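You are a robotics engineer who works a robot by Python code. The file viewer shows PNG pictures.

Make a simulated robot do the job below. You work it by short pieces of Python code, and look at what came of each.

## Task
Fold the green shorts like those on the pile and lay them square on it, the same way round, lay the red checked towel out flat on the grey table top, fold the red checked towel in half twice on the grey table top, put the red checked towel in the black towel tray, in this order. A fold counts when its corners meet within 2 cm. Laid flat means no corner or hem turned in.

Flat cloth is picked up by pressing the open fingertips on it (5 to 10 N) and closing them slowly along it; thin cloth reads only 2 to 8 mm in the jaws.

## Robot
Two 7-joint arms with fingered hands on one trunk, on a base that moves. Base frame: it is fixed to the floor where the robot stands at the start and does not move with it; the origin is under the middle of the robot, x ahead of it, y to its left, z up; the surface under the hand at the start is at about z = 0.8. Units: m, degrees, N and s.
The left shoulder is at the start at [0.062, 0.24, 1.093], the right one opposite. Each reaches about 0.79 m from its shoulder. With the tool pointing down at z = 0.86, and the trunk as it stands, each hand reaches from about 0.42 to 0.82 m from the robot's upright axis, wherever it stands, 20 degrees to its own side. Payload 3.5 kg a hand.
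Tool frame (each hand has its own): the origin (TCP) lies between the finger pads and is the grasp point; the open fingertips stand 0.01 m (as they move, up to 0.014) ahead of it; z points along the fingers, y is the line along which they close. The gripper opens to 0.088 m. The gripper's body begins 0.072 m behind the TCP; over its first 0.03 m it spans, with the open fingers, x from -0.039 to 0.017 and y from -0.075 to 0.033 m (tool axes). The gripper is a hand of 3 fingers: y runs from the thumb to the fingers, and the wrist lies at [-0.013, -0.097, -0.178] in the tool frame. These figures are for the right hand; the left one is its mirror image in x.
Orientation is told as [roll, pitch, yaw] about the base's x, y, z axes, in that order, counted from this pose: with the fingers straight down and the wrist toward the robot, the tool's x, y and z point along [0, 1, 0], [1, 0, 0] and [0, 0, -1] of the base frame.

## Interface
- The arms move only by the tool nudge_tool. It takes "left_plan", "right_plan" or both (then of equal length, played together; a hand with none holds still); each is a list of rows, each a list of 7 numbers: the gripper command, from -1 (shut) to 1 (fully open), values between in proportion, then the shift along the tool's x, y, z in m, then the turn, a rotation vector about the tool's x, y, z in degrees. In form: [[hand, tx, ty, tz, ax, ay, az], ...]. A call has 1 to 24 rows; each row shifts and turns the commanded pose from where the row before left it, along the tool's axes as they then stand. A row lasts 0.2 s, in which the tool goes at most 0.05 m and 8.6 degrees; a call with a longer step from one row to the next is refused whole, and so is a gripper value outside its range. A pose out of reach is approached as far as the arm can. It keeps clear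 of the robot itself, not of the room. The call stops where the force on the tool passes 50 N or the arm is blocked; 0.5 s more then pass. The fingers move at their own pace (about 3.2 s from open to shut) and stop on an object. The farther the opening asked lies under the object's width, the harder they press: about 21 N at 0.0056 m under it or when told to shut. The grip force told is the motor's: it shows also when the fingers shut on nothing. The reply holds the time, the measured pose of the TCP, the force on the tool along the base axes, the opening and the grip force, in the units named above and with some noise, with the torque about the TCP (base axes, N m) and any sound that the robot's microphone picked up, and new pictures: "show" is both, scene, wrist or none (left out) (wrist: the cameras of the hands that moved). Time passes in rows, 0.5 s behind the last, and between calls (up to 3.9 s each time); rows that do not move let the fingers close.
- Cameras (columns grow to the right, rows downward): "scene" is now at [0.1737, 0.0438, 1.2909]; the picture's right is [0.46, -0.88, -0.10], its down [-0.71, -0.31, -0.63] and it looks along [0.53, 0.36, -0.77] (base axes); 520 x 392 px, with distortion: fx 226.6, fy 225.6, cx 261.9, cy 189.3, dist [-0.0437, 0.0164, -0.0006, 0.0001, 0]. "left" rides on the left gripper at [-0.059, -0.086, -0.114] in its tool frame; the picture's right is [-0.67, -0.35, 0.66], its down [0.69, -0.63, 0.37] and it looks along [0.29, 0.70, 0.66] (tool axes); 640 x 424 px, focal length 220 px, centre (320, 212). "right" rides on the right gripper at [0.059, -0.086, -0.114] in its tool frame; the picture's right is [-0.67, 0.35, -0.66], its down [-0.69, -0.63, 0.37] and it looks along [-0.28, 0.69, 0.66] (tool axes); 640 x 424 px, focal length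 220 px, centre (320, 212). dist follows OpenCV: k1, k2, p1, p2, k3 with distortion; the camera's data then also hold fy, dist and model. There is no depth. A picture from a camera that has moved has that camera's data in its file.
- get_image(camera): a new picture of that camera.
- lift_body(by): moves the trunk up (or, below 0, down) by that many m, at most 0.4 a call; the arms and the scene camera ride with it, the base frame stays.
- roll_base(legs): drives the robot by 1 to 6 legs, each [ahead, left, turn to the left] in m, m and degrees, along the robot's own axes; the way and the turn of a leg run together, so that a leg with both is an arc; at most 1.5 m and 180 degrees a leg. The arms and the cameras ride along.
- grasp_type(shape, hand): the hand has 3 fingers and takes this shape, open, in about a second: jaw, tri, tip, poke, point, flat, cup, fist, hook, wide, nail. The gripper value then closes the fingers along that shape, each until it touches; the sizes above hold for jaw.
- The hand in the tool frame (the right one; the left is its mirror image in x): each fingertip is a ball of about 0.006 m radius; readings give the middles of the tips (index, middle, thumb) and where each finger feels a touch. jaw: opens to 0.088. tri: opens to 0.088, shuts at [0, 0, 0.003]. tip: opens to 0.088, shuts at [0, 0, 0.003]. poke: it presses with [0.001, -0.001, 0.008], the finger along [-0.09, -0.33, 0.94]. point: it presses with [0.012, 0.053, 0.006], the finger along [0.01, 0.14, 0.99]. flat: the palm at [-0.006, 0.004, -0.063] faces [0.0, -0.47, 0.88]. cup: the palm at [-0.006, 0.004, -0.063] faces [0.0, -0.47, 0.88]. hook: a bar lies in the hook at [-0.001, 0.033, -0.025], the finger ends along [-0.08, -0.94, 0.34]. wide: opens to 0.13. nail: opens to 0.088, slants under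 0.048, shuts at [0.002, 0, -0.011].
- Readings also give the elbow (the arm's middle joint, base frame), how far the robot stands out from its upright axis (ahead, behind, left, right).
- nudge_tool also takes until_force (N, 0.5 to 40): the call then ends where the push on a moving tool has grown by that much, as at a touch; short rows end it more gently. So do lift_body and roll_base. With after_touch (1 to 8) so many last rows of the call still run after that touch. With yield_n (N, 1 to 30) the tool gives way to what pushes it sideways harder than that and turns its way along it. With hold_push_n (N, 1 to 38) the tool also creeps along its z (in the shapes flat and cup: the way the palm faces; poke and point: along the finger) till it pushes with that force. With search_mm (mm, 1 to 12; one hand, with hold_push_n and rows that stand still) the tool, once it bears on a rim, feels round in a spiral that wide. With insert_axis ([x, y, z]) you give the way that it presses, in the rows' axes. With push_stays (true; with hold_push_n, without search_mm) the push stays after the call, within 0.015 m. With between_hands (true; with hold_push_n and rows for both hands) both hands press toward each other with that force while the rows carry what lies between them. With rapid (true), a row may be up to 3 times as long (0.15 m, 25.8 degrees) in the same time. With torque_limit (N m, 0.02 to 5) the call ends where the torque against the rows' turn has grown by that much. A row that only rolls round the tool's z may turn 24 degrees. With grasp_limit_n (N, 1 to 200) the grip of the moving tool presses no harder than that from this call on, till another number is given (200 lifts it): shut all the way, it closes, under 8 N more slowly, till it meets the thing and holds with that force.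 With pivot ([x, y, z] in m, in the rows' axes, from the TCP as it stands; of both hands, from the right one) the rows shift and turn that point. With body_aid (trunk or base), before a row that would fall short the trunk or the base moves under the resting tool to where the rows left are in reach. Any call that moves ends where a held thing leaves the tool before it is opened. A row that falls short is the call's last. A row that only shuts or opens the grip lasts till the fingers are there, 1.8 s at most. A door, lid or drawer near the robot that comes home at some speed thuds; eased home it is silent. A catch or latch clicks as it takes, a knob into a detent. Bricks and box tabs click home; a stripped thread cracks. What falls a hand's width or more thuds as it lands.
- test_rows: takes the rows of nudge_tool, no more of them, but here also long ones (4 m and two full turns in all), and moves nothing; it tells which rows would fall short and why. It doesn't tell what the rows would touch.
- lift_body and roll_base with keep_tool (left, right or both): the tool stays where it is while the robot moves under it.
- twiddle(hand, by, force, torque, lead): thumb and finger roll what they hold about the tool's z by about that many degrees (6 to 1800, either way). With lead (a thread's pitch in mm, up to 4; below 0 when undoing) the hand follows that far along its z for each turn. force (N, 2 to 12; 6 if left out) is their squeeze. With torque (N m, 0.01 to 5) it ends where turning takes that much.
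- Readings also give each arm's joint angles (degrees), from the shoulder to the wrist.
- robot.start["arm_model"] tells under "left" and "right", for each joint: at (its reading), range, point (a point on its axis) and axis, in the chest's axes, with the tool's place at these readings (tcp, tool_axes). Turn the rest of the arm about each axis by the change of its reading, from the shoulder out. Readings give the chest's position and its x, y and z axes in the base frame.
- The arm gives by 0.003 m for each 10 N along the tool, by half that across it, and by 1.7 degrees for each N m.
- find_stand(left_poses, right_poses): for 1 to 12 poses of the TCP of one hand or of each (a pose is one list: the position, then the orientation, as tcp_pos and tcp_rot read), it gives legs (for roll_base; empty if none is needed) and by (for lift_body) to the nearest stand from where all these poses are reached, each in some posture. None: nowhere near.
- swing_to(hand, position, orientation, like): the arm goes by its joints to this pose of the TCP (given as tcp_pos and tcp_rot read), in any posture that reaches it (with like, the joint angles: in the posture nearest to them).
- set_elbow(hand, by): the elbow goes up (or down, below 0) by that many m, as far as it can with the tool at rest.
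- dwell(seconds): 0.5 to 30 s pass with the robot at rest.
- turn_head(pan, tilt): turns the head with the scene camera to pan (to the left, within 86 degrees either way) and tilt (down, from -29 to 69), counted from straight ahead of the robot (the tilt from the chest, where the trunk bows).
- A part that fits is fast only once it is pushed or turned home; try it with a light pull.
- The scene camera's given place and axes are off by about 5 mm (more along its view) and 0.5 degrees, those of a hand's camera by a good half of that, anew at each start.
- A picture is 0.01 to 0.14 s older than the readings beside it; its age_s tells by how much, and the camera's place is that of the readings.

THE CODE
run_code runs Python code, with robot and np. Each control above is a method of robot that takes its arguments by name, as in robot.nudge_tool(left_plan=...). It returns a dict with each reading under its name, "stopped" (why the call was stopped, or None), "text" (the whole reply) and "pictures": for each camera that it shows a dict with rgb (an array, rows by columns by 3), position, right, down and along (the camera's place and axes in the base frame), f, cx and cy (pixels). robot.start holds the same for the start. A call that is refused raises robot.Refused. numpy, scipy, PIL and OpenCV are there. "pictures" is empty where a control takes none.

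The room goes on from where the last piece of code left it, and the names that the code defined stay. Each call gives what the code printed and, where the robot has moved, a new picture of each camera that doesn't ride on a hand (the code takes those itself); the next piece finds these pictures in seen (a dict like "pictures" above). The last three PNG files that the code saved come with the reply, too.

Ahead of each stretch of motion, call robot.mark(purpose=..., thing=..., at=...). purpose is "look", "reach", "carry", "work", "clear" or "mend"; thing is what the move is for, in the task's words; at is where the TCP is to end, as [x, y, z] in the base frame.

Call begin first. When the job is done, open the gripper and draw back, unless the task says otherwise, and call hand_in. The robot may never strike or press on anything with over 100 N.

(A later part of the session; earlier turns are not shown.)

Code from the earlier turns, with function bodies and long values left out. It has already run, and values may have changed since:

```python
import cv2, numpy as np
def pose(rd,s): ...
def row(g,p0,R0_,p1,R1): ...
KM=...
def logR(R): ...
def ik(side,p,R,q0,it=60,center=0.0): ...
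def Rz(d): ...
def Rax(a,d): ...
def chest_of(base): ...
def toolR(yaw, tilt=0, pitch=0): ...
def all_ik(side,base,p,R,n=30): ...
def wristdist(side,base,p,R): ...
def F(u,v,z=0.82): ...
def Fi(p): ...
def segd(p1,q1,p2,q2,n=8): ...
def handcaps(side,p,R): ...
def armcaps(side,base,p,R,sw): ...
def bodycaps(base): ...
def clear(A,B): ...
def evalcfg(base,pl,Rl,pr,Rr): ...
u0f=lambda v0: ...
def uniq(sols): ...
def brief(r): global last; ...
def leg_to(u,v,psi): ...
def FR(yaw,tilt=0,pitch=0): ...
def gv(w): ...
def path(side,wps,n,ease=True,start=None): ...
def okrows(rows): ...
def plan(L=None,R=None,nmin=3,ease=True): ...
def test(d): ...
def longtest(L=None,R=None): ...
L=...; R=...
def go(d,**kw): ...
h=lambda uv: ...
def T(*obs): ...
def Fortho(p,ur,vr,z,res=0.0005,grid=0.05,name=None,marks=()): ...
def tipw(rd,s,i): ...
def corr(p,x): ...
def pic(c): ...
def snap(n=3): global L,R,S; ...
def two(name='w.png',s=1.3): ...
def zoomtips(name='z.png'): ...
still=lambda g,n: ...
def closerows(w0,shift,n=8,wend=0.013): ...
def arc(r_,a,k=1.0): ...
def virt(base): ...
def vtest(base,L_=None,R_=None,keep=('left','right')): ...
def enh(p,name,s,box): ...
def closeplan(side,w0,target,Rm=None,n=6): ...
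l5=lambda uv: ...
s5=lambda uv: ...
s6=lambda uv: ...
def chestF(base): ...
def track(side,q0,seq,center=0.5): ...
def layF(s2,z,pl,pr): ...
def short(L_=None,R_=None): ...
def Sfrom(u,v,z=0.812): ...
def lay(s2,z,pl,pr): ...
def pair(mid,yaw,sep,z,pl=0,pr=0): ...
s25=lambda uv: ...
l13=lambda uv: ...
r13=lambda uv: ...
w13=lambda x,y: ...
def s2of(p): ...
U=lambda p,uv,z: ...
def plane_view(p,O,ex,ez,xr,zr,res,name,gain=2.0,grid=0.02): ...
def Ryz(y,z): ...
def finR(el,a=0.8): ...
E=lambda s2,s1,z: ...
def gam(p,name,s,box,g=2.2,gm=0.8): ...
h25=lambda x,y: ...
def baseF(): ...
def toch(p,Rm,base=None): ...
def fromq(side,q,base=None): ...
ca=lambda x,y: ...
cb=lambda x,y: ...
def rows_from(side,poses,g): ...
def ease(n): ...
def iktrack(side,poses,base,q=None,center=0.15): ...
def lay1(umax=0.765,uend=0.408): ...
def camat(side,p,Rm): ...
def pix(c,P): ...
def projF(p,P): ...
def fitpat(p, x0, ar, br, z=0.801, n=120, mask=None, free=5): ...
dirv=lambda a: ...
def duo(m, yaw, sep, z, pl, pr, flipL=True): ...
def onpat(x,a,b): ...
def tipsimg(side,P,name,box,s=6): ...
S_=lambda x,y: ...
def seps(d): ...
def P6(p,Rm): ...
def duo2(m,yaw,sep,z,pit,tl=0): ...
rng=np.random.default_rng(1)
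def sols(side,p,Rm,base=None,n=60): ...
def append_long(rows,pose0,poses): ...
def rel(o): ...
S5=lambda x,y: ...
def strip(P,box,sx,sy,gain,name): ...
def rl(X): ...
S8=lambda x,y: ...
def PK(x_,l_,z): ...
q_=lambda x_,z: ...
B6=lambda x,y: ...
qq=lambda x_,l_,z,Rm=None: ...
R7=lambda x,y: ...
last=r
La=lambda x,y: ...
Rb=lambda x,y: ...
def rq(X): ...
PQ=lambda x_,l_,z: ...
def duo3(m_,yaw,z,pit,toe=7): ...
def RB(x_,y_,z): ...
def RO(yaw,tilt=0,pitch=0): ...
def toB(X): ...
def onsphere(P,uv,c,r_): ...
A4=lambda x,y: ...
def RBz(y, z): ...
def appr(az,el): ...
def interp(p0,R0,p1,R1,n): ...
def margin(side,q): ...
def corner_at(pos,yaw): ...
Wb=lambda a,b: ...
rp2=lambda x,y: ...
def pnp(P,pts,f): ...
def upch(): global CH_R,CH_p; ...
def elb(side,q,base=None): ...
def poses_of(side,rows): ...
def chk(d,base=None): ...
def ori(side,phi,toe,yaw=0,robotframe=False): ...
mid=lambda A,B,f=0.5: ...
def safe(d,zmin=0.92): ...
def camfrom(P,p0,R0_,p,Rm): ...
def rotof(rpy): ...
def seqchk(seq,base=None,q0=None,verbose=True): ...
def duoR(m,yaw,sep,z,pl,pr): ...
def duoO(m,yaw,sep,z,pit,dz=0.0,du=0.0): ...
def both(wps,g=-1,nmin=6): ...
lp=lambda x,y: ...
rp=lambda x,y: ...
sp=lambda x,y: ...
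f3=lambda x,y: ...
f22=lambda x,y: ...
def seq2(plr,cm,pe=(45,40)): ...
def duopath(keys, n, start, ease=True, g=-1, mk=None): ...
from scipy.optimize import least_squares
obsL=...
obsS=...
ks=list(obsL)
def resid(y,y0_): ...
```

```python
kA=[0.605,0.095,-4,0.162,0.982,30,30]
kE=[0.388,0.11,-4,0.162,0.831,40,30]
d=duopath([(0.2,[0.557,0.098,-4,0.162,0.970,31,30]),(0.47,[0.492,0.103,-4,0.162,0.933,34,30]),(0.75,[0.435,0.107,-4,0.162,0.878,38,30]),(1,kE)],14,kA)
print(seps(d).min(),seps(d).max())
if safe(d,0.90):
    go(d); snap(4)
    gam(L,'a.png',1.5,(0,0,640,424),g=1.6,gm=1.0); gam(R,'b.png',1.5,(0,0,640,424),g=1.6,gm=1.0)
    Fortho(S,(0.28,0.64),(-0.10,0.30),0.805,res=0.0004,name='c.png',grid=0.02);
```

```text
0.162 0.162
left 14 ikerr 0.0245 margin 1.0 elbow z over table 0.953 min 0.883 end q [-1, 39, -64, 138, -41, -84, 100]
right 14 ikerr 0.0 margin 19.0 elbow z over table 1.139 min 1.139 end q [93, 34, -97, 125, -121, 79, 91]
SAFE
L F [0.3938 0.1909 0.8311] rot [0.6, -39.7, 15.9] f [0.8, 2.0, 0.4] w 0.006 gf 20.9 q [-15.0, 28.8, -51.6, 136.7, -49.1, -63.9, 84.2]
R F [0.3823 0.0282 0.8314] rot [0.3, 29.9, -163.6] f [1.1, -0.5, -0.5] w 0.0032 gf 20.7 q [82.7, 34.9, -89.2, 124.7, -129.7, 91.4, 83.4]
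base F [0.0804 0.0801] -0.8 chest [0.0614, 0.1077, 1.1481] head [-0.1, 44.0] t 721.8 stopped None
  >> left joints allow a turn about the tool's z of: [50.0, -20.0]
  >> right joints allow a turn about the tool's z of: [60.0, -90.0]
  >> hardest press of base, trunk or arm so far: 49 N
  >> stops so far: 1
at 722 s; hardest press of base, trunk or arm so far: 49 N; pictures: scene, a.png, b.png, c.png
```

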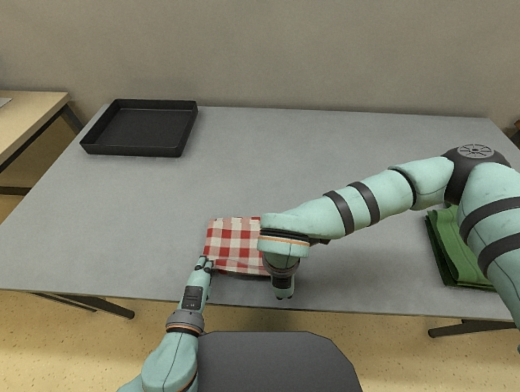

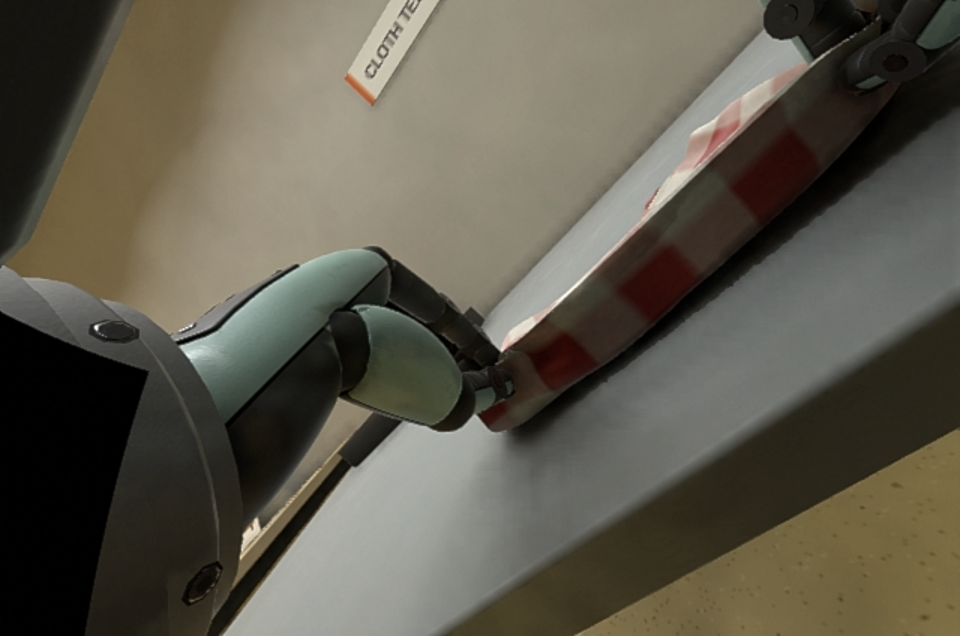

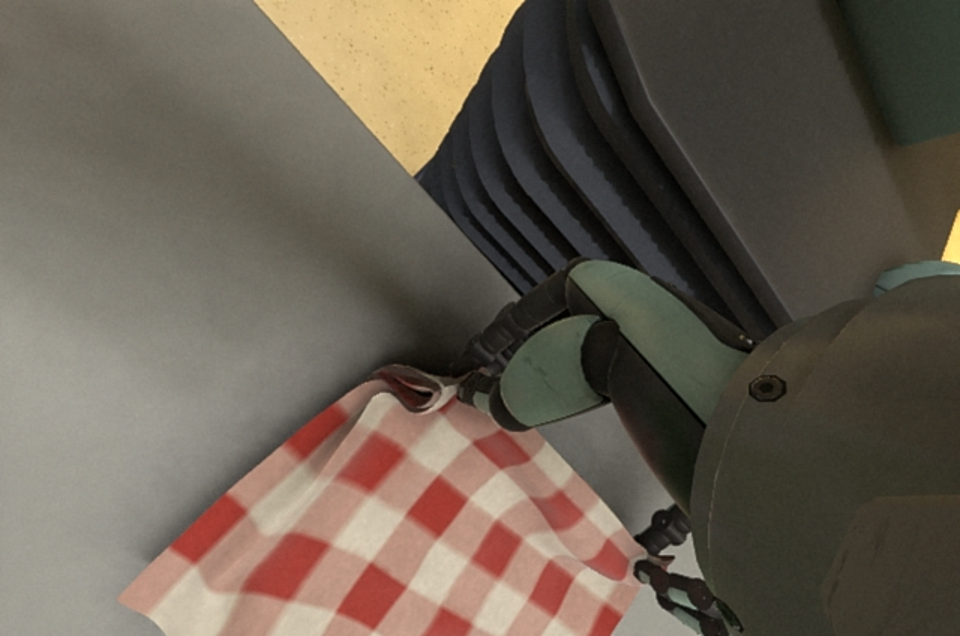

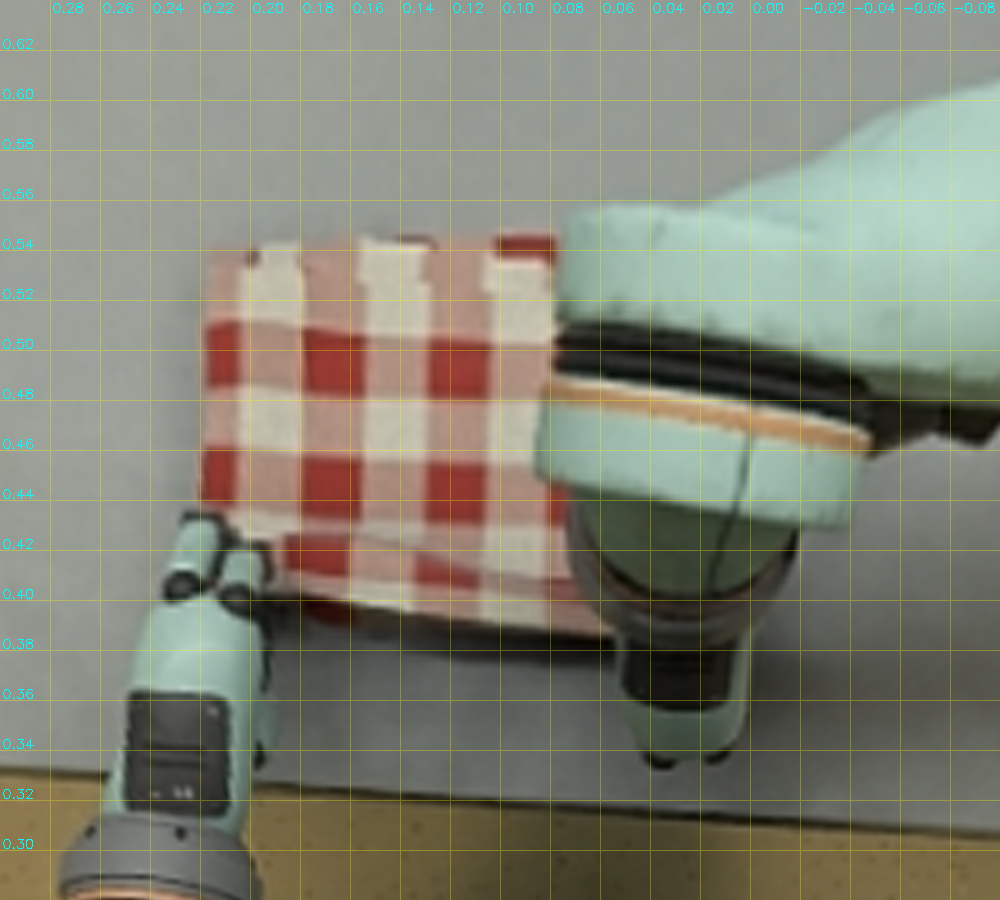

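```python
snap(8)
gam(S,'a.png',15,(198,205,270,250),g=1.7); gam(R,'b.png',4,(50,220,330,424),g=1.7,gm=1.0); gam(L,'c.png',6,(400,30,560,160),g=1.5,gm=1.0)
print(Fi(last['left_elbow']),Fi(last['right_elbow']))
```

```text
[0.0341 0.4439 0.887 ] [ 0.4382 -0.232   1.1   ]
at 722 s; hardest press of base, trunk or arm so far: 49 N; pictures: a.png, b.png, c.png
```

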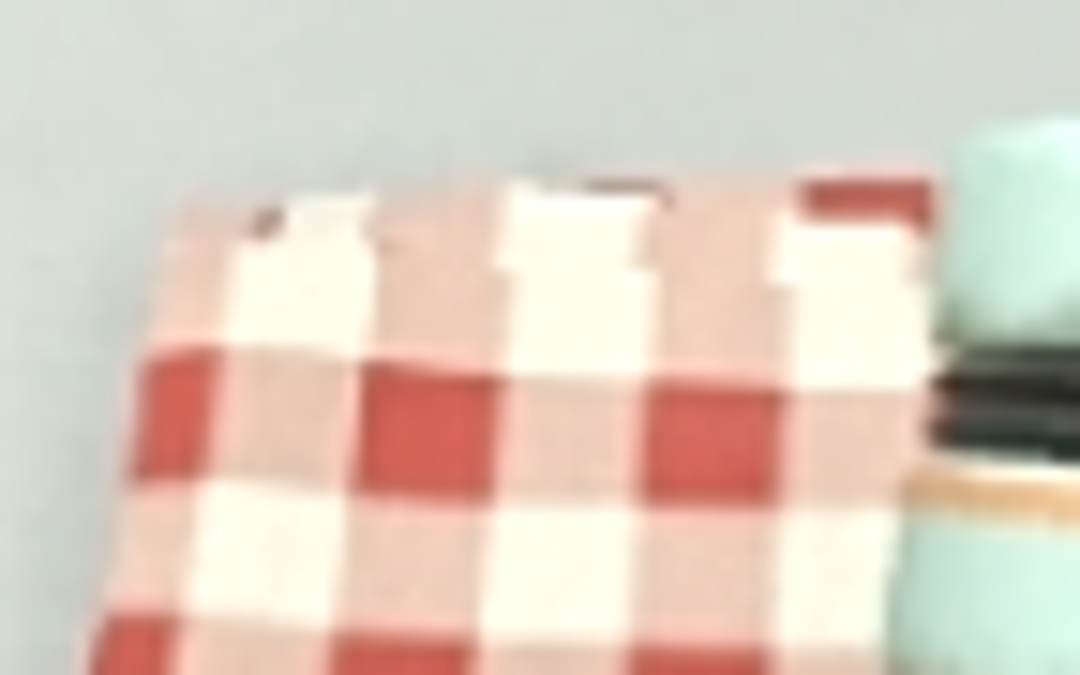

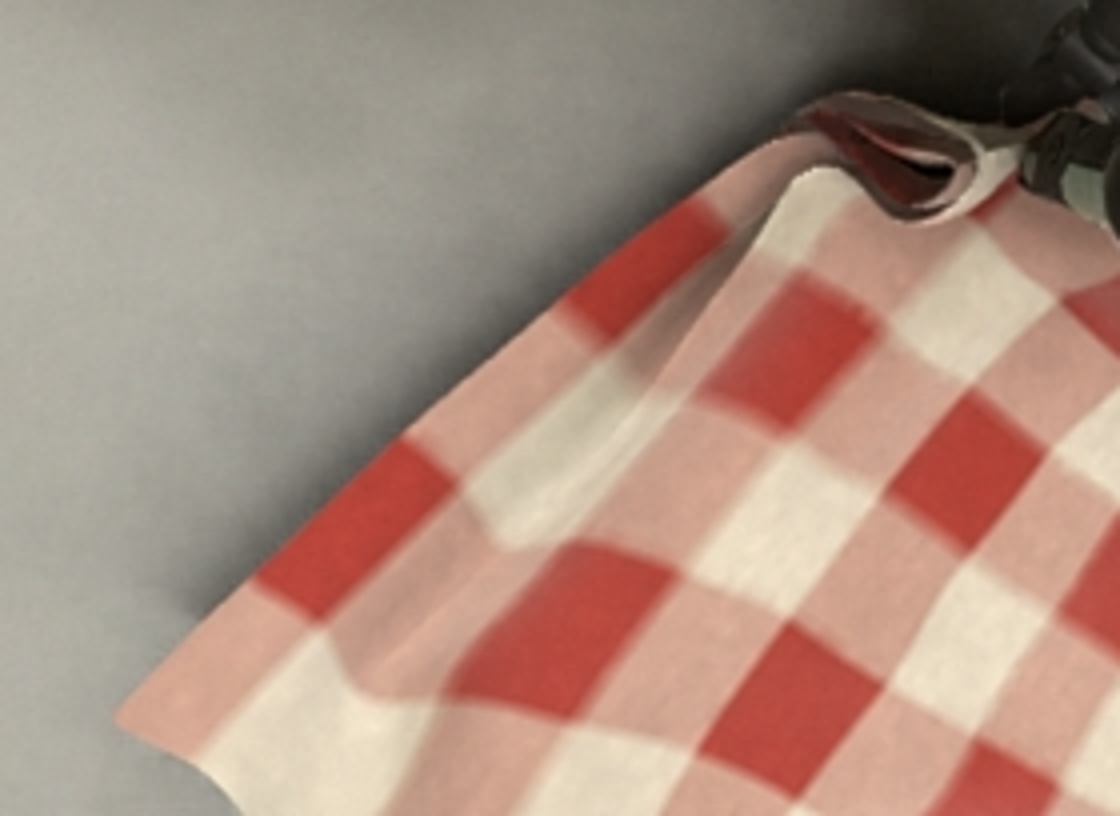

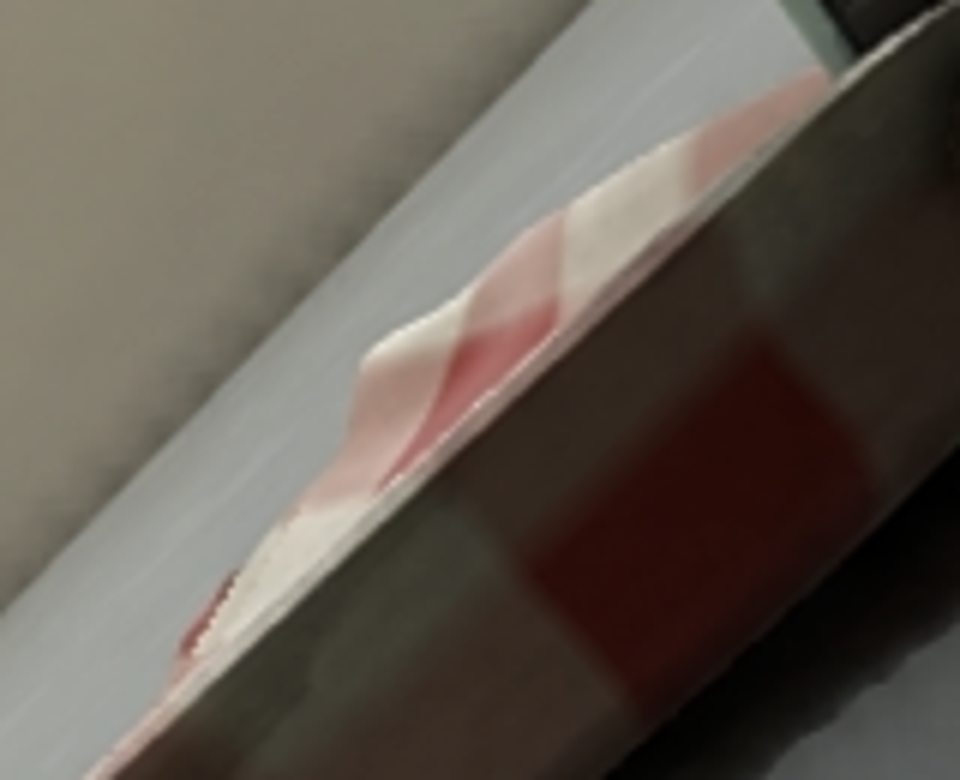

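```python
print('T gusset corner',[U(R,(50+115/4,220+718/4),z) for z in (0.805,0.815,0.825)])
def sweep(side,pos,base,y_start,q,step):
    out=[]; y=y_start
    for i in range(60):
        y+=step; q2,e=ik(side,*toch(F(*pos),FR(y,0,0),base),q,center=0.05)
        if e>0.002 or np.abs(q2-q).max()>25 or margin(side,q2)<4: break
        q=q2; out.append((y,q.round(0),elb(side,q,base)))
    return out
for u0 in (0.08,-0.02,-0.10):
  base=(u0,0.08,-0.8)
  for side,ys in (('right',(120,0)),('left',(-100,0))):
    for y_ in ys:
      ss=sols(side,F(0.47,0.09,0.815),FR(y_,0,0),base,n=14)
      for q,m_,el in ss[:2]:
        a=sweep(side,(0.47,0.09,0.815),base,y_,q,5); b=sweep(side,(0.47,0.09,0.815),base,y_,q,-5)
        al=b[::-1]+a
        if al: print(u0,side,y_,q.astype(int).tolist(),'range',al[0][0],al[-1][0],'min elbow z',round(min(t[2][2] for t in al),2))
```

```text
T gusset corner [array([ 0.5292, -0.0233,  0.805 ]), array([ 0.5215, -0.0238,  0.815 ]), array([ 0.5138, -0.0243,  0.825 ])]
0.08 right 120 [61, 30, -60, 94, 114, -84, -32] range -35 320 min elbow z 0.86
0.08 right 120 [88, 36, -96, 94, -73, 49, 102] range 90 370 min elbow z 1.11
0.08 right 0 [45, 17, -61, 116, 53, -133, 123] range -40 300 min elbow z 0.86
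0.08 right 0 [119, 12, -125, 116, -151, 72, -52] range -285 10 min elbow z 0.99
0.08 left -100 [91, 45, -104, 107, 113, -28, -29] range -325 45 min elbow z 0.86
0.08 left -100 [92, 45, -105, 107, -80, 27, 136] range -365 -90 min elbow z 1.11
0.08 left 0 [69, 31, -83, 121, 65, -119, 144] range -300 15 min elbow z 1.0
0.08 left 0 [47, 24, -63, 121, 141, 131, -148] range -15 35 min elbow z 0.93
-0.02 right 120 [69, 21, -56, 63, -112, 93, 77] range 55 170 min elbow z 0.96
-0.02 right 120 [60, 11, -34, 63, 110, -111, -41] range -45 170 min elbow z 0.89
-0.02 right 0 [60, 21, -63, 98, 54, -109, 112] range -55 170 min elbow z 0.91
-0.02 right 0 [105, 22, -114, 98, -150, 70, -80] range -125 170 min elbow z 1.07
-0.02 left -100 [60, 30, -51, 80, -117, 81, 104] range -400 -55 min elbow z 0.95
-0.02 left -100 [68, 35, -65, 80, 117, -68, -34] range -300 55 min elbow z 0.9
-0.02 left 0 [69, 31, -74, 103, 59, -101, 120] range -300 35 min elbow z 0.98
-0.02 left 0 [109, 26, -120, 103, -151, 66, -72] range -90 290 min elbow z 1.05
-0.1 right 0 [76, 22, -74, 79, 59, -86, 104] range -75 110 min elbow z 1.02
-0.1 right 0 [98, 22, -107, 79, -144, 64, -98] range -75 50 min elbow z 1.07
-0.1 left -100 [76, 24, -65, 49, -93, 76, 86] range -120 -55 min elbow z 1.04
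-0.1 left -100 [92, 25, -106, 49, -43, 60, 78] range -120 60 min elbow z 1.07
-0.1 left 0 [77, 29, -78, 84, 60, -83, 107] range -120 60 min elbow z 1.03
-0.1 left 0 [110, 21, -125, 84, -135, 49, -80] range -50 85 min elbow z 1.09
at 722 s; hardest press of base, trunk or arm so far: 49 N; pictures: none, as the robot has not moved
```

```python
robot.mark(purpose='clear',thing='red checked towel',at=F(0.37,0.03,0.87).tolist())
g=gv(0.036)
A=duoR((0.386,0.11),-4,0.162,0.827,40,30)
d=plan(L=[(1,*A[0],g)],R=[(1,*A[1],g)],nmin=3)
for k in d: d[k]+=still(g,4)
if safe(d,0.90):
    go(d); snap(3)
    tipsimg('left',L,'a.png',(240,0,640,330),2); tipsimg('right',R,'b.png',(160,180,480,424),3)
```

```text
left 7 ikerr 0.0 margin 6.0 elbow z over table 9 min 0.883 end q [-16, 30, -51, 137, -50, -63, 85]
right 7 ikerr 0.0 margin 19.0 elbow z over table 1.101 min 1.101 end q [90, 34, -95, 125, -124, 83, 89]
SAFE
L F [0.3925 0.1912 0.8265] rot [-0.1, -40.2, 15.8] f [-2.5, 2.2, 0.5] w 0.0356 gf 0.0 q [-15.3, 29.5, -51.5, 135.9, -50.8, -62.5, 86.2]
R F [0.3805 0.029  0.8267] rot [-0.3, 29.8, -164.4] f [0.6, -1.8, 0.3] w 0.036 gf 0.1 q [81.8, 34.7, -89.4, 124.7, -130.5, 90.8, 84.1]
base F [0.0804 0.0801] -0.8 chest [0.0615, 0.1077, 1.148] head [-0.1, 44.0] t 724.2 stopped None
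  >> left_mean force: [-1.11, 3.06, 0.23]
  >> right_mean force: [0.67, -1.74, 0.18]
  >> left joints allow a turn about the tool's z of: [60.0, -30.0]
  >> right joints allow a turn about the tool's z of: [60.0, -90.0]
  >> hardest press of base, trunk or arm so far: 49 N
  >> stops so far: 1
at 724 s; hardest press of base, trunk or arm so far: 49 N; pictures: scene, a.png, b.png
```

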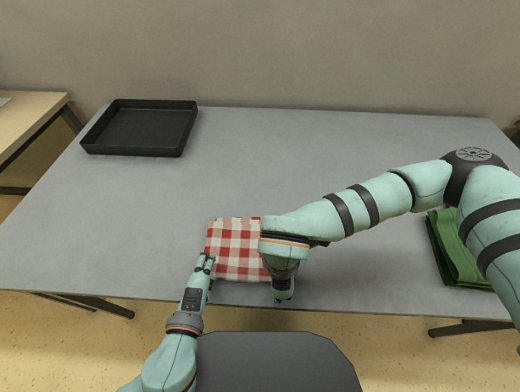

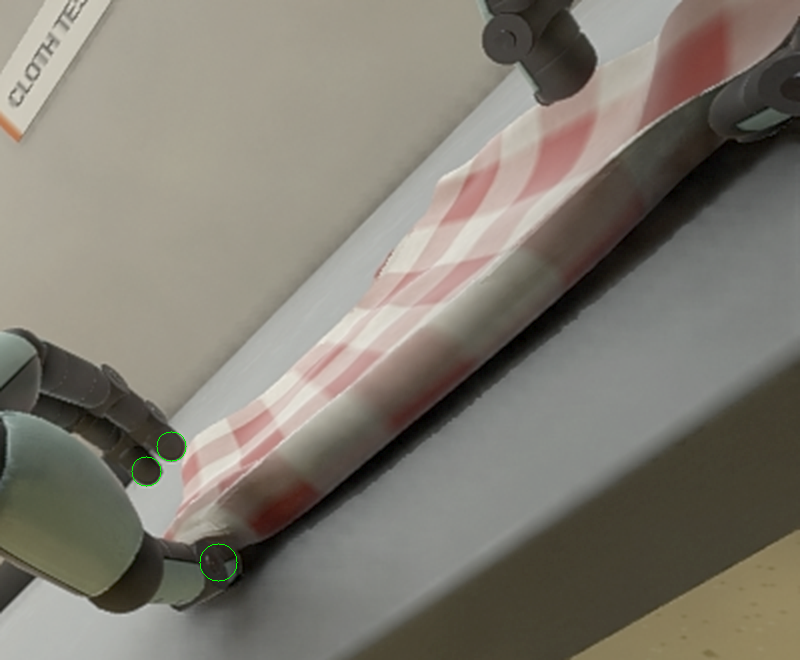

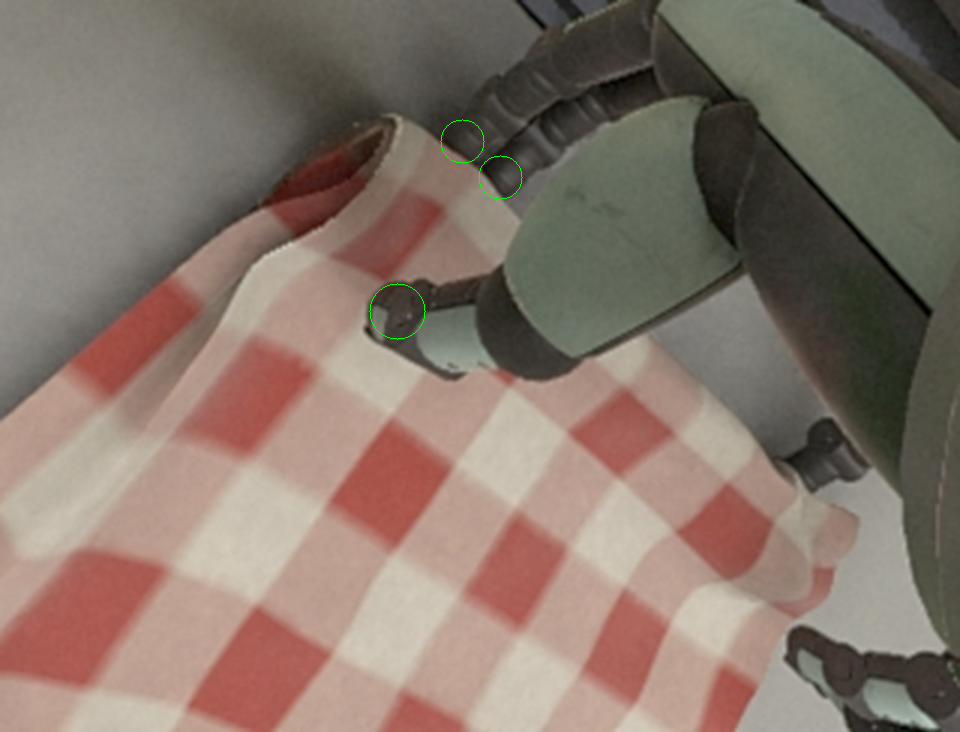

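```python
pl,Rl=pose(last,'left'); pr,Rr=pose(last,'right')
cP=np.array([0.452,0.095])
d=plan(L=[(0.25,F(0.372,0.196,0.830),FR(-4,0,38),g),(0.5,F(0.375,0.225,0.872),FR(-8,0,36),g),(1,F(0.45,0.34,0.90),FR(-30,0,35),g)],
       R=[(0.25,F(0.361,0.030,0.830),Rr,g),(0.5,F(0.368,0.04,0.875),FR(176,0,-22),gv(0.05)),(1,F(*cP,0.865),FR(176,0,0),gv(0.088))],nmin=12)
if safe(d,0.90):
    go(d); snap(5)
    gam(L,'a.png',1.5,(0,0,640,424),g=1.6,gm=1.0); gam(R,'b.png',1.5,(0,0,640,424),g=1.6,gm=1.0)
    Fortho(S,(0.28,0.64),(-0.10,0.30),0.805,res=0.0004,name='c.png',grid=0.02);
```

```text
['left hand would fall short: row 5, 6, 7, 8, 9, 10, 11, 12 (row 5: joint 4 at its end (1 is at the shoulder); short by 0.007 m and 1.0 degrees; another posture of the arm reaches the last pose; with body_aid the robot looks for a place from which the rows are in reach)']
left 12 ikerr 0.1146 margin 1.0 elbow z over table 9 min 0.887 end q [-25, 72, -1, 139, 4, -14, 61]
right 12 ikerr 0.0 margin 16.0 elbow z over table 1.096 min 1.096 end q [93, 23, -88, 81, -86, 100, 42]
NOT SAFE
at 724 s; hardest press of base, trunk or arm so far: 49 N; pictures: scene
```

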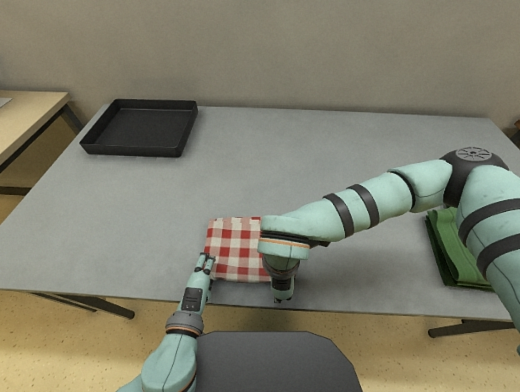

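```python
d=plan(L=[(0.25,F(0.373,0.197,0.829),FR(-4,0,41),g),(0.52,F(0.385,0.258,0.838),FR(-6,0,45),g),(1,F(0.50,0.35,0.872),FR(-12,0,45),g)],
       R=[(0.25,F(0.361,0.030,0.830),Rr,g),(0.52,F(0.368,0.04,0.875),FR(176,0,-22),gv(0.05)),(1,F(*cP,0.865),FR(176,0,0),gv(0.088))],nmin=12)
if safe(d,0.90):
    go(d); snap(5)
    gam(L,'a.png',1.5,(0,0,640,424),g=1.6,gm=1.0); gam(R,'b.png',1.5,(0,0,640,424),g=1.6,gm=1.0)
    Fortho(S,(0.28,0.64),(-0.10,0.30),0.805,res=0.0004,name='c.png',grid=0.02);
```

```text
left 12 ikerr 0.0 margin 3.0 elbow z over table 9 min 0.887 end q [-11, 64, -21, 133, -38, -37, 106]
right 12 ikerr 0.0 margin 16.0 elbow z over table 1.096 min 1.096 end q [93, 23, -88, 81, -86, 99, 42]
SAFE
L F [0.5    0.351  0.8718] rot [-0.2, -45.1, 8.4] f [-1.7, 2.0, -1.4] w 0.0356 gf 0.1 q [-9.4, 65.7, -24.6, 132.6, -39.2, -40.9, 110.1]
R F [0.4523 0.0944 0.8641] rot [0.1, 0.5, -164.1] f [-0.7, 0.7, -0.8] w 0.0804 gf 0.0 q [86.7, 23.0, -81.5, 81.4, -95.6, 105.5, 42.0]
base F [0.0804 0.0801] -0.8 chest [0.0621, 0.1092, 1.1474] head [-0.1, 44.0] t 727.7 stopped None
  >> left joints allow a turn about the tool's z of: [80.0, -100.0]
  >> right joints allow a turn about the tool's z of: [110.0, -210.0]
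  >> hardest press of base, trunk or arm so far: 49 N
  >> stops so far: 1
at 728 s; hardest press of base, trunk or arm so far: 49 N; pictures: scene, a.png, b.png, c.png
```

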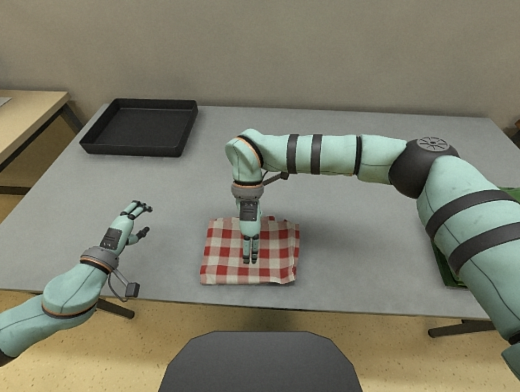

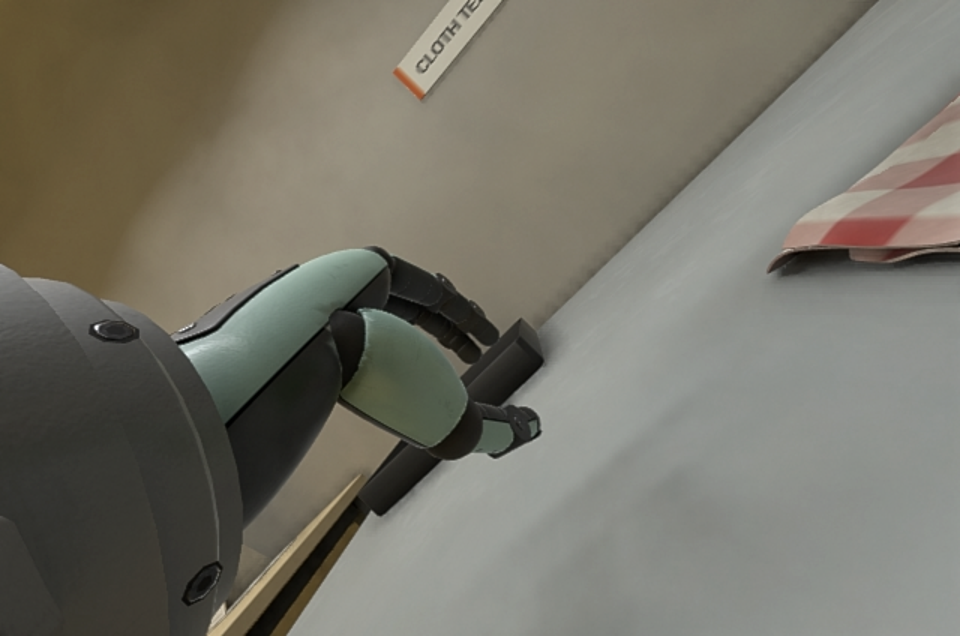

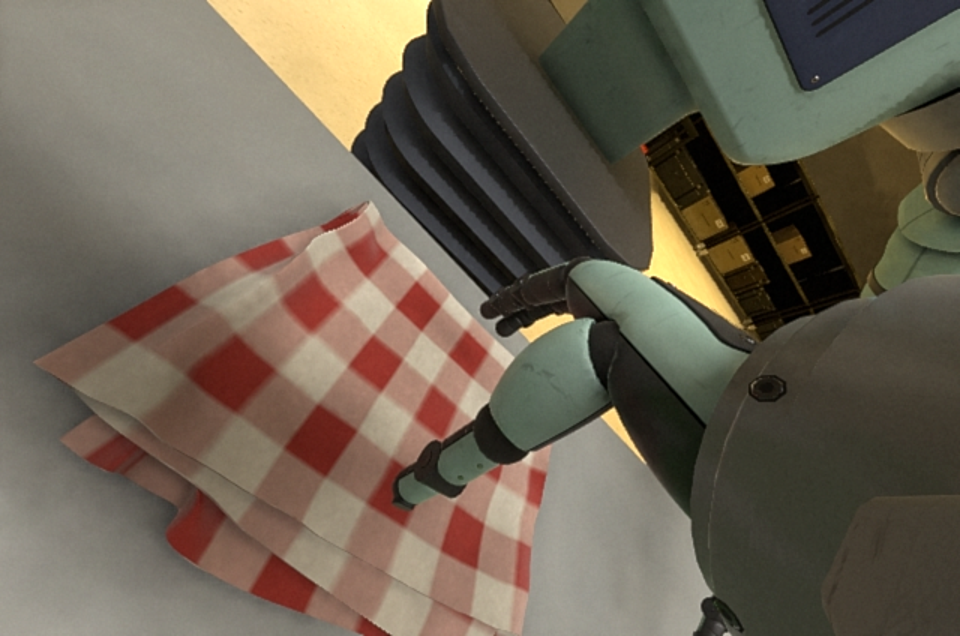

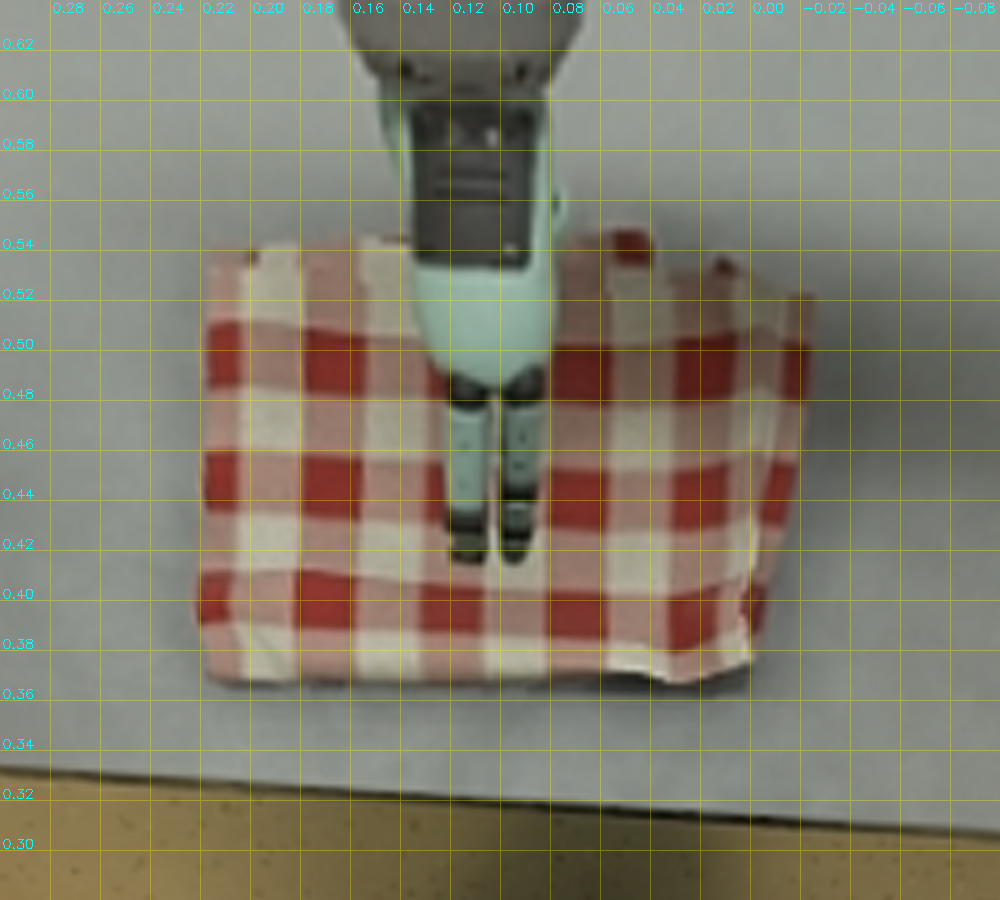

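```python
snap(10)
gam(L,'a.png',8,(500,130,640,200),g=2.2,gm=0.8); gam(R,'b.png',3.2,(10,220,370,424),g=1.9,gm=0.9)
for q in [(768,272),(850,256),(880,262),(785,250)]: print(q,U(L,(q[0]/1.5,q[1]/1.5),0.801),U(L,(q[0]/1.5,q[1]/1.5),0.808))
print(Fi(L['position']))
```

```text
(768, 272) [0.5474 0.2111 0.801 ] [0.5321 0.2198 0.808 ]
(850, 256) [0.5071 0.2066 0.801 ] [0.495  0.2157 0.808 ]
(880, 262) [0.4911 0.2128 0.801 ] [0.4802 0.2214 0.808 ]
(785, 250) [0.5531 0.1931 0.801 ] [0.5374 0.2033 0.808 ]
[0.3516 0.3236 0.8909]
at 731 s; hardest press of base, trunk or arm so far: 49 N; pictures: a.png, b.png
```

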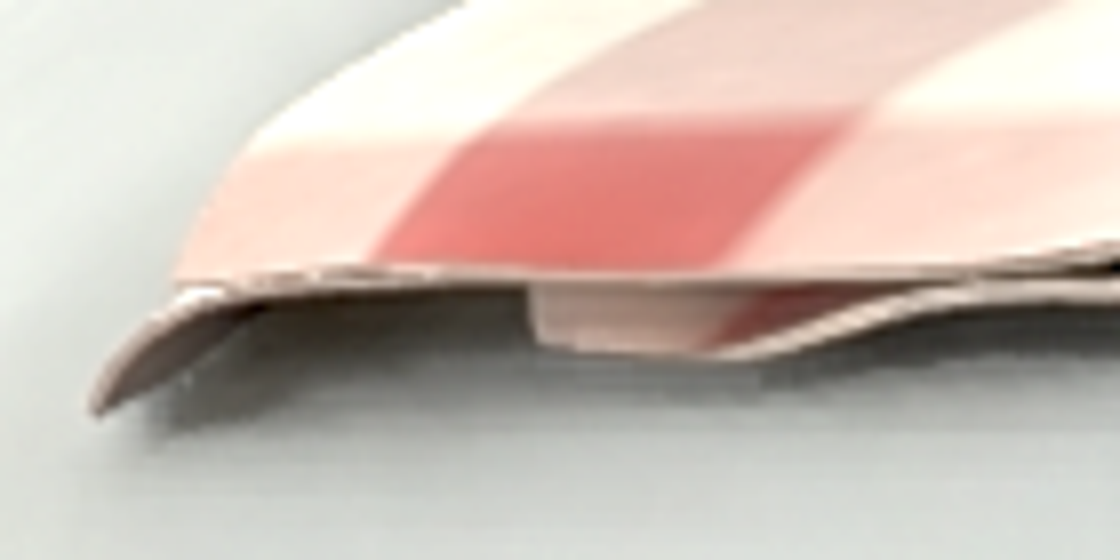

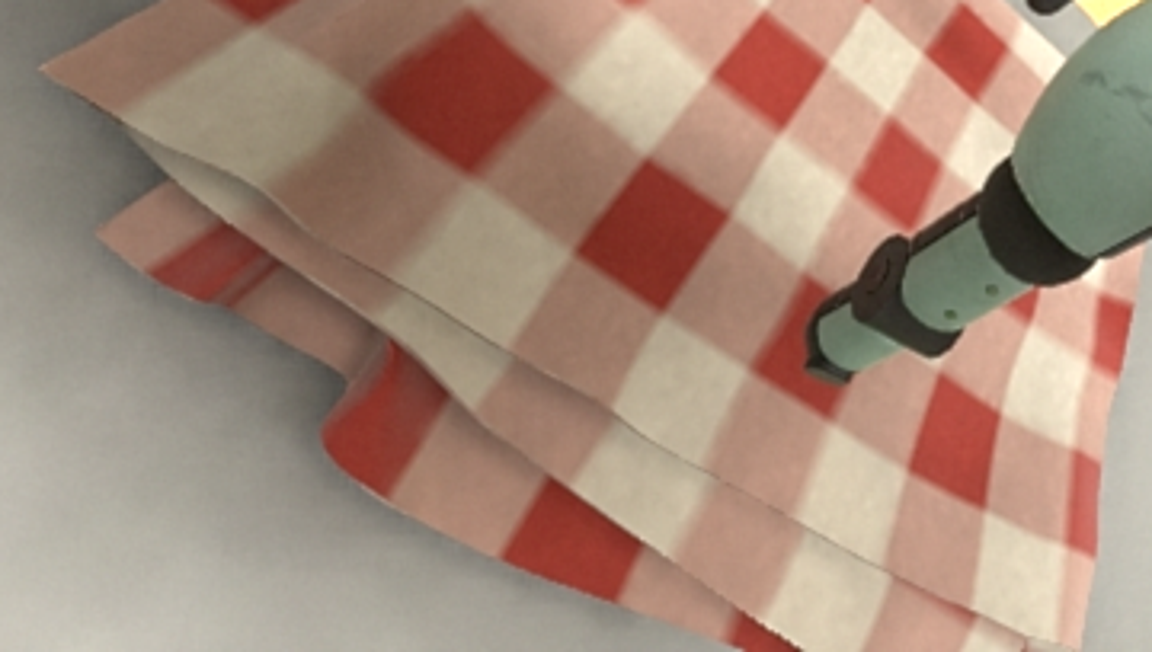

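```python
gw=gv(0.088)
c0=np.array([0.450,0.10]); c1=np.array([0.482,0.10])
p0=F(*c0,0.8185); R0=FR(176,0,0.8)
rows=[]; p,Rm=p0,R0
for i in range(1,25):
    s=i/24; s2=0.7*s+0.3*(0.5-0.5*np.cos(np.pi*s))
    c=c0+(c1-c0)*min(1,s/0.3); p1=F(*c,0.8185); R1=FR(176+175*s2,0,0.8)
    rows.append(row(gw,p,Rm,p1,R1)); p,Rm=p1,R1
rot_rows=rows
d=plan(R=[(1,p0,R0,gw)],nmin=4)
print(okrows(rot_rows))
print(short(None,[(p0,R0)]+[(F(*c1,0.816),FR(176+k,0,0.8)) for k in (45,90,135,175)]))
dd={'right_plan':d['right_plan']+rot_rows}
chk(dd)
seqchk([((pose(last,'left')),(F(*c1,0.816),FR(176+k,0,0.8))) for k in (0,45,90,135,175)]);
```

```text
False
['every row is in reach']
right ikerr 0.0 margin 22.0 min elbow z 1.084 end q [121, 8, -124, 110, -142, 73, -50] end elbow F [ 0.43 -0.05  1.23]
left
   [-12, 63, -20, 133, -37, -37, 105] e0.000 m11 el1.00
   [-13, 60, -18, 133, -36, -34, 100] e0.000 m11 el0.99
   [-14, 58, -16, 132, -34, -32, 96] e0.000 m12 el0.98
   [-14, 56, -15, 132, -32, -31, 92] e0.000 m12 el0.97
   [-15, 54, -14, 132, -31, -30, 89] e0.000 m12 el0.97
right
   [88, 16, -89, 65, -90, 104, 31] e0.000 m39 el1.09
   [100, 4, -106, 59, -95, 116, -13] e0.000 m27 el1.09
   [109, 0, -113, 72, -106, 109, -36] e0.000 m23 el1.13
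   [116, 3, -117, 94, -121, 92, -46] e0.000 m23 el1.17
   [121, 8, -124, 110, -142, 73, -50] e0.000 m22 el1.21
at 733 s; hardest press of base, trunk or arm so far: 49 N; pictures: scene
```

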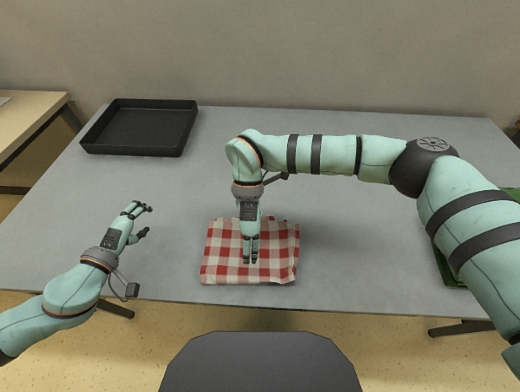

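```python
qe=np.array([121,8,-124,110,-142,73,-50.]); ql=np.array(last['left_joint angles'])
base=(-0.16,0.08,-0.8)
seq=[duo2((0.42,0.10),-4,0.17,0.87,25),duo2((0.40,0.10),-4,0.17,0.83,25),duo2((0.30,0.10),-4,0.17,0.83,25),duo2((0.26,0.10),-4,0.17,0.80,60),duo2((0.30,0.10),-4,0.17,0.80,70),duo2((0.42,0.10),-4,0.17,1.0,50),duo2((0.50,0.10),-4,0.17,1.12,45)]
seqchk(seq,base,(ql,qe));
```

```text
left
   [42, 34, -41, 106, 21, -80, 81] e0.000 m12 el0.94
   [37, 32, -43, 106, 13, -76, 82] e0.000 m38 el0.92
   [22, 32, -43, 125, 7, -87, 83] e0.000 m19 el0.88
   [8, 31, -55, 109, -68, -68, 121] e0.000 m19 el0.87
   [12, 27, -53, 96, -81, -69, 136] e0.000 m36 el0.86
   [36, 26, -29, 118, -2, -72, 70] e0.000 m25 el0.86
   [60, 25, -19, 103, 23, -82, 61] e0.000 m27 el0.92
right
   [126, 11, -146, 102, -163, 66, -36] e0.009 m1 el1.24
   [121, 6, -146, 101, -163, 71, -32] e0.029 m1 el1.23
   [130, -7, -146, 119, -163, 83, -18] e0.033 m1 el1.23
   [108, -22, -146, 102, -163, 136, -34] e0.127 m1 el1.11
   [103, -22, -146, 90, -163, 140, -41] e0.179 m1 el1.09
   [144, 1, -146, 113, -163, 87, -27] e0.136 m1 el1.13
   [144, 27, -141, 99, -162, 65, -55] e0.054 m1 el1.33
at 733 s; hardest press of base, trunk or arm so far: 49 N; pictures: none, as the robot has not moved
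```

```python
for c in [(0.482,0.10),(0.482,0.03),(0.48,-0.04),(0.53,0.05)]:
    W=[(p0,R0)]+[(F(*(c0+(np.array(c)-c0)*min(1,k/60)),0.816),FR(176-k,0,0.8)) for k in range(15,186,15)]
    print(c,short(None,W))
print(short(None,[(p0,R0)]+[(F(*c1,0.816),FR(176-k,0,0.8)) for k in (45,90)]+[(F(*c1,0.87),FR(80,0,15)),(F(0.5,0.05,0.90),FR(55,0,30)),(F(0.52,0.03,0.90),FR(30,0,30)),(F(0.52,0.02,0.90),FR(0,0,30))]))
```

```text
(0.482, 0.1) ['every row is in reach']
(0.482, 0.03) ['every row is in reach']
(0.48, -0.04) ['every row is in reach']
(0.53, 0.05) ['every row is in reach']
['every row is in reach']
at 735 s; hardest press of base, trunk or arm so far: 49 N; pictures: scene
```

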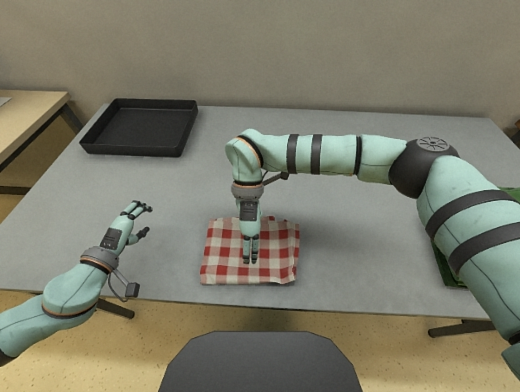

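```python
def manifold(side,pos,Rm,base,n=50):
    lim=KM[side]['lim']; out=[]
    for i in range(n):
        q0_=lim[:,0]+rng.random(7)*(lim[:,1]-lim[:,0]); t=rng.random(); q0_[:4]=np.array([40+100*t,30,-40-105*t,100])
        q,e=ik(side,*toch(pos,Rm,base),q0_,center=0.0)
        if e<1e-3: out.append((elb(side,q,base)[2],q))
    out.sort(key=lambda o:o[0]); res=[]
    for z,q in out:
        if all(np.abs(q-o[1]).max()>22 for o in res): res.append((z,q))
    return res
for y_ in (110,90,75,60,40):
    print(y_)
    for z,q in manifold('right',F(0.482,0.08,0.816),FR(y_,0,0.8),baseF(),30): print('    %.2f'%z,q.astype(int).tolist())
```

```text
110
    0.88 [33, -6, -11, 95, 163, 145, 52]
    0.89 [38, 9, -25, 95, -163, 122, 79]
    0.93 [46, 22, -39, 95, 104, -101, -20]
    0.98 [56, 31, -55, 96, -118, 81, 107]
    1.07 [75, 39, -80, 96, 117, -56, -35]
    1.10 [82, 39, -90, 96, -81, 47, 114]
    1.16 [96, 37, -108, 96, 142, -32, -58]
    1.18 [101, 35, -115, 96, -41, 28, 96]
    1.22 [110, 29, -128, 96, -2, 25, 67]
    1.22 [112, 28, -130, 96, -163, -25, -105]
    1.24 [117, 22, -139, 95, -136, -29, -124]
    1.25 [121, 17, -146, 95, 42, 35, 28]
90
    0.86 [27, -8, -11, 103, 163, 133, 74]
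    0.93 [44, 27, -44, 104, -140, 86, 126]
    1.02 [62, 39, -67, 105, 92, -60, -3]
    1.18 [100, 38, -115, 105, -80, 13, 157]
    1.21 [108, 34, -124, 105, -39, 4, 126]
    1.22 [110, 32, -127, 105, -163, -3, -103]
    1.22 [110, 32, -128, 105, 16, 3, 73]
    1.25 [119, 24, -139, 104, 77, 16, 14]
    1.26 [122, 19, -144, 104, -86, -23, -157]
75
    0.85 [23, -6, -15, 109, 69, -121, 0]
    0.86 [22, -8, -14, 109, 163, 123, 93]
    0.90 [36, 21, -37, 110, -159, 93, 135]
    0.95 [47, 32, -51, 110, 76, -76, 15]
    0.99 [55, 38, -61, 111, -139, 66, 162]
    1.19 [103, 38, -119, 111, 39, -16, 65]
    1.20 [105, 36, -121, 110, -155, 14, -113]
    1.21 [108, 35, -125, 110, 18, -13, 89]
    1.23 [112, 32, -129, 110, -2, -12, 113]
    1.23 [113, 31, -131, 110, 163, 13, -63]
    1.24 [115, 29, -133, 110, -22, -14, 137]
    1.26 [122, 21, -142, 110, -44, -22, 171]
    1.26 [124, 18, -145, 110, 119, 25, -13]
60
    0.85 [20, -3, -20, 113, 163, 113, 116]
    0.87 [15, -22, -10, 113, 145, 119, 93]
    0.87 [15, -22, -10, 113, 47, -119, -4]
    0.89 [34, 21, -39, 114, 63, -93, 28]
    0.94 [45, 32, -52, 115, -161, 80, 171]
    1.06 [73, 43, -84, 115, 57, -53, 55]
    1.12 [85, 43, -98, 115, -152, 44, -135]
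    1.16 [95, 40, -109, 115, 42, -37, 79]
    1.18 [101, 38, -116, 115, -163, 33, -106]
    1.21 [108, 34, -124, 115, 21, -29, 107]
    1.25 [118, 25, -136, 114, -1, -28, 141]
    1.25 [119, 24, -136, 114, 163, 28, -51]
    1.27 [126, 14, -146, 114, 144, 33, -25]
40
    0.85 [19, 0, -29, 117, 153, 107, 143]
    0.86 [9, -21, -17, 116, 28, -108, 8]
    0.92 [42, 27, -53, 118, 51, -92, 62]
    1.05 [70, 39, -82, 119, 50, -73, 86]
    1.18 [102, 34, -116, 119, 38, -54, 117]
    1.25 [120, 21, -134, 118, 23, -45, 148]
at 735 s; hardest press of base, trunk or arm so far: 49 N; pictures: none, as the robot has not moved
```

```python
p0=F(*c0,0.8165); R0=FR(176,0,0.8)
d=plan(R=[(1,p0,R0,gw)],nmin=4)
if safe(d,0.90):
    robot.mark(purpose='mend',thing='red checked towel',at=F(0.482,0.085,0.814).tolist())
    go(d)
    r=robot.nudge_tool(right_plan=still(gw,5),hold_push_n=6); brief(r)
    print([l for l in last['text'].split('\n') if 'fingertips' in l or 'touch' in l])
    p,Rm=pose(last,'right'); z0=p[2]; c1=np.array([0.482,0.085]); rows=[]
    for i in range(1,25):
        s=i/24; s2=0.85*s+0.15*(0.5-0.5*np.cos(np.pi*s))
        c=c0+(c1-c0)*min(1,s/0.3); p1=F(*c,z0); R1=FR(176-184*s2,0,0.8)
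        rows.append(row(gw,p,Rm,p1,R1)); p,Rm=p1,R1
    rot_rows=rows; print(okrows(rows)); test({'right_plan':rows})
    snap(2); gam(R,'b.png',1.5,(0,0,640,424),g=1.6,gm=1.0)
```

```text
right 4 ikerr 0.0 margin 42.0 elbow z over table 1.078 min 1.078 end q [85, 19, -87, 75, -93, 101, 39]
SAFE
L F [0.4999 0.3509 0.8718] rot [-0.2, -45.1, 8.4] f [-1.8, 2.1, -1.2] w 0.0356 gf 0.2 q [-9.4, 65.7, -24.6, 132.6, -39.2, -40.9, 110.1]
R F [0.4495 0.1003 0.8173] rot [-0.1, -1.0, -164.1] f [0.1, -0.2, -0.3] w 0.0804 gf 0.0 q [82.9, 18.9, -84.2, 75.1, -96.3, 103.0, 38.7]
base F [0.0804 0.0801] -0.8 chest [0.0621, 0.1092, 1.1474] head [-0.1, 44.0] t 738.6 stopped None
  >> right joints allow a turn about the tool's z of: [110.0, -200.0]
  >> hardest press of base, trunk or arm so far: 49 N
  >> stops so far: 1
L F [0.4997 0.3509 0.8719] rot [-0.2, -45.1, 8.4] f [-1.9, 1.9, -1.3] w 0.0356 gf 0.0 q [-9.3, 65.6, -24.7, 132.5, -39.2, -40.9, 110.1]
R F [0.4496 0.1009 0.8109] rot [-0.1, -1.0, -164.2] f [-0.1, -0.5, 5.4] w 0.0802 gf 0.2 q [82.4, 18.3, -84.6, 74.0, -96.4, 102.5, 38.2]
base F [0.0804 0.0801] -0.8 chest [0.0615, 0.1088, 1.1475] head [-0.1, 44.0] t 740.1 stopped None
  >> left_mean force: [-1.77, 1.99, -1.25]
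  >> right_mean force: [0.14, 0.03, 1.9]
  >> right joints allow a turn about the tool's z of: [110.0, -200.0]
  >> hardest press of base, trunk or arm so far: 49 N
  >> stops so far: 1
['left_fingertips: [[-0.005, 0.0237, 0.0031], [0.0092, 0.0235, 0.0033], [-0.0006, -0.0248, 0.003]]', 'right_fingertips: [[0.0045, 0.0488, 0.002], [-0.0094, 0.05, 0.0029], [0.0007, -0.0509, 0.0014]]']
True
24 rows: ['every row is in reach']
at 740 s; hardest press of base, trunk or arm so far: 49 N; pictures: scene, b.png
```

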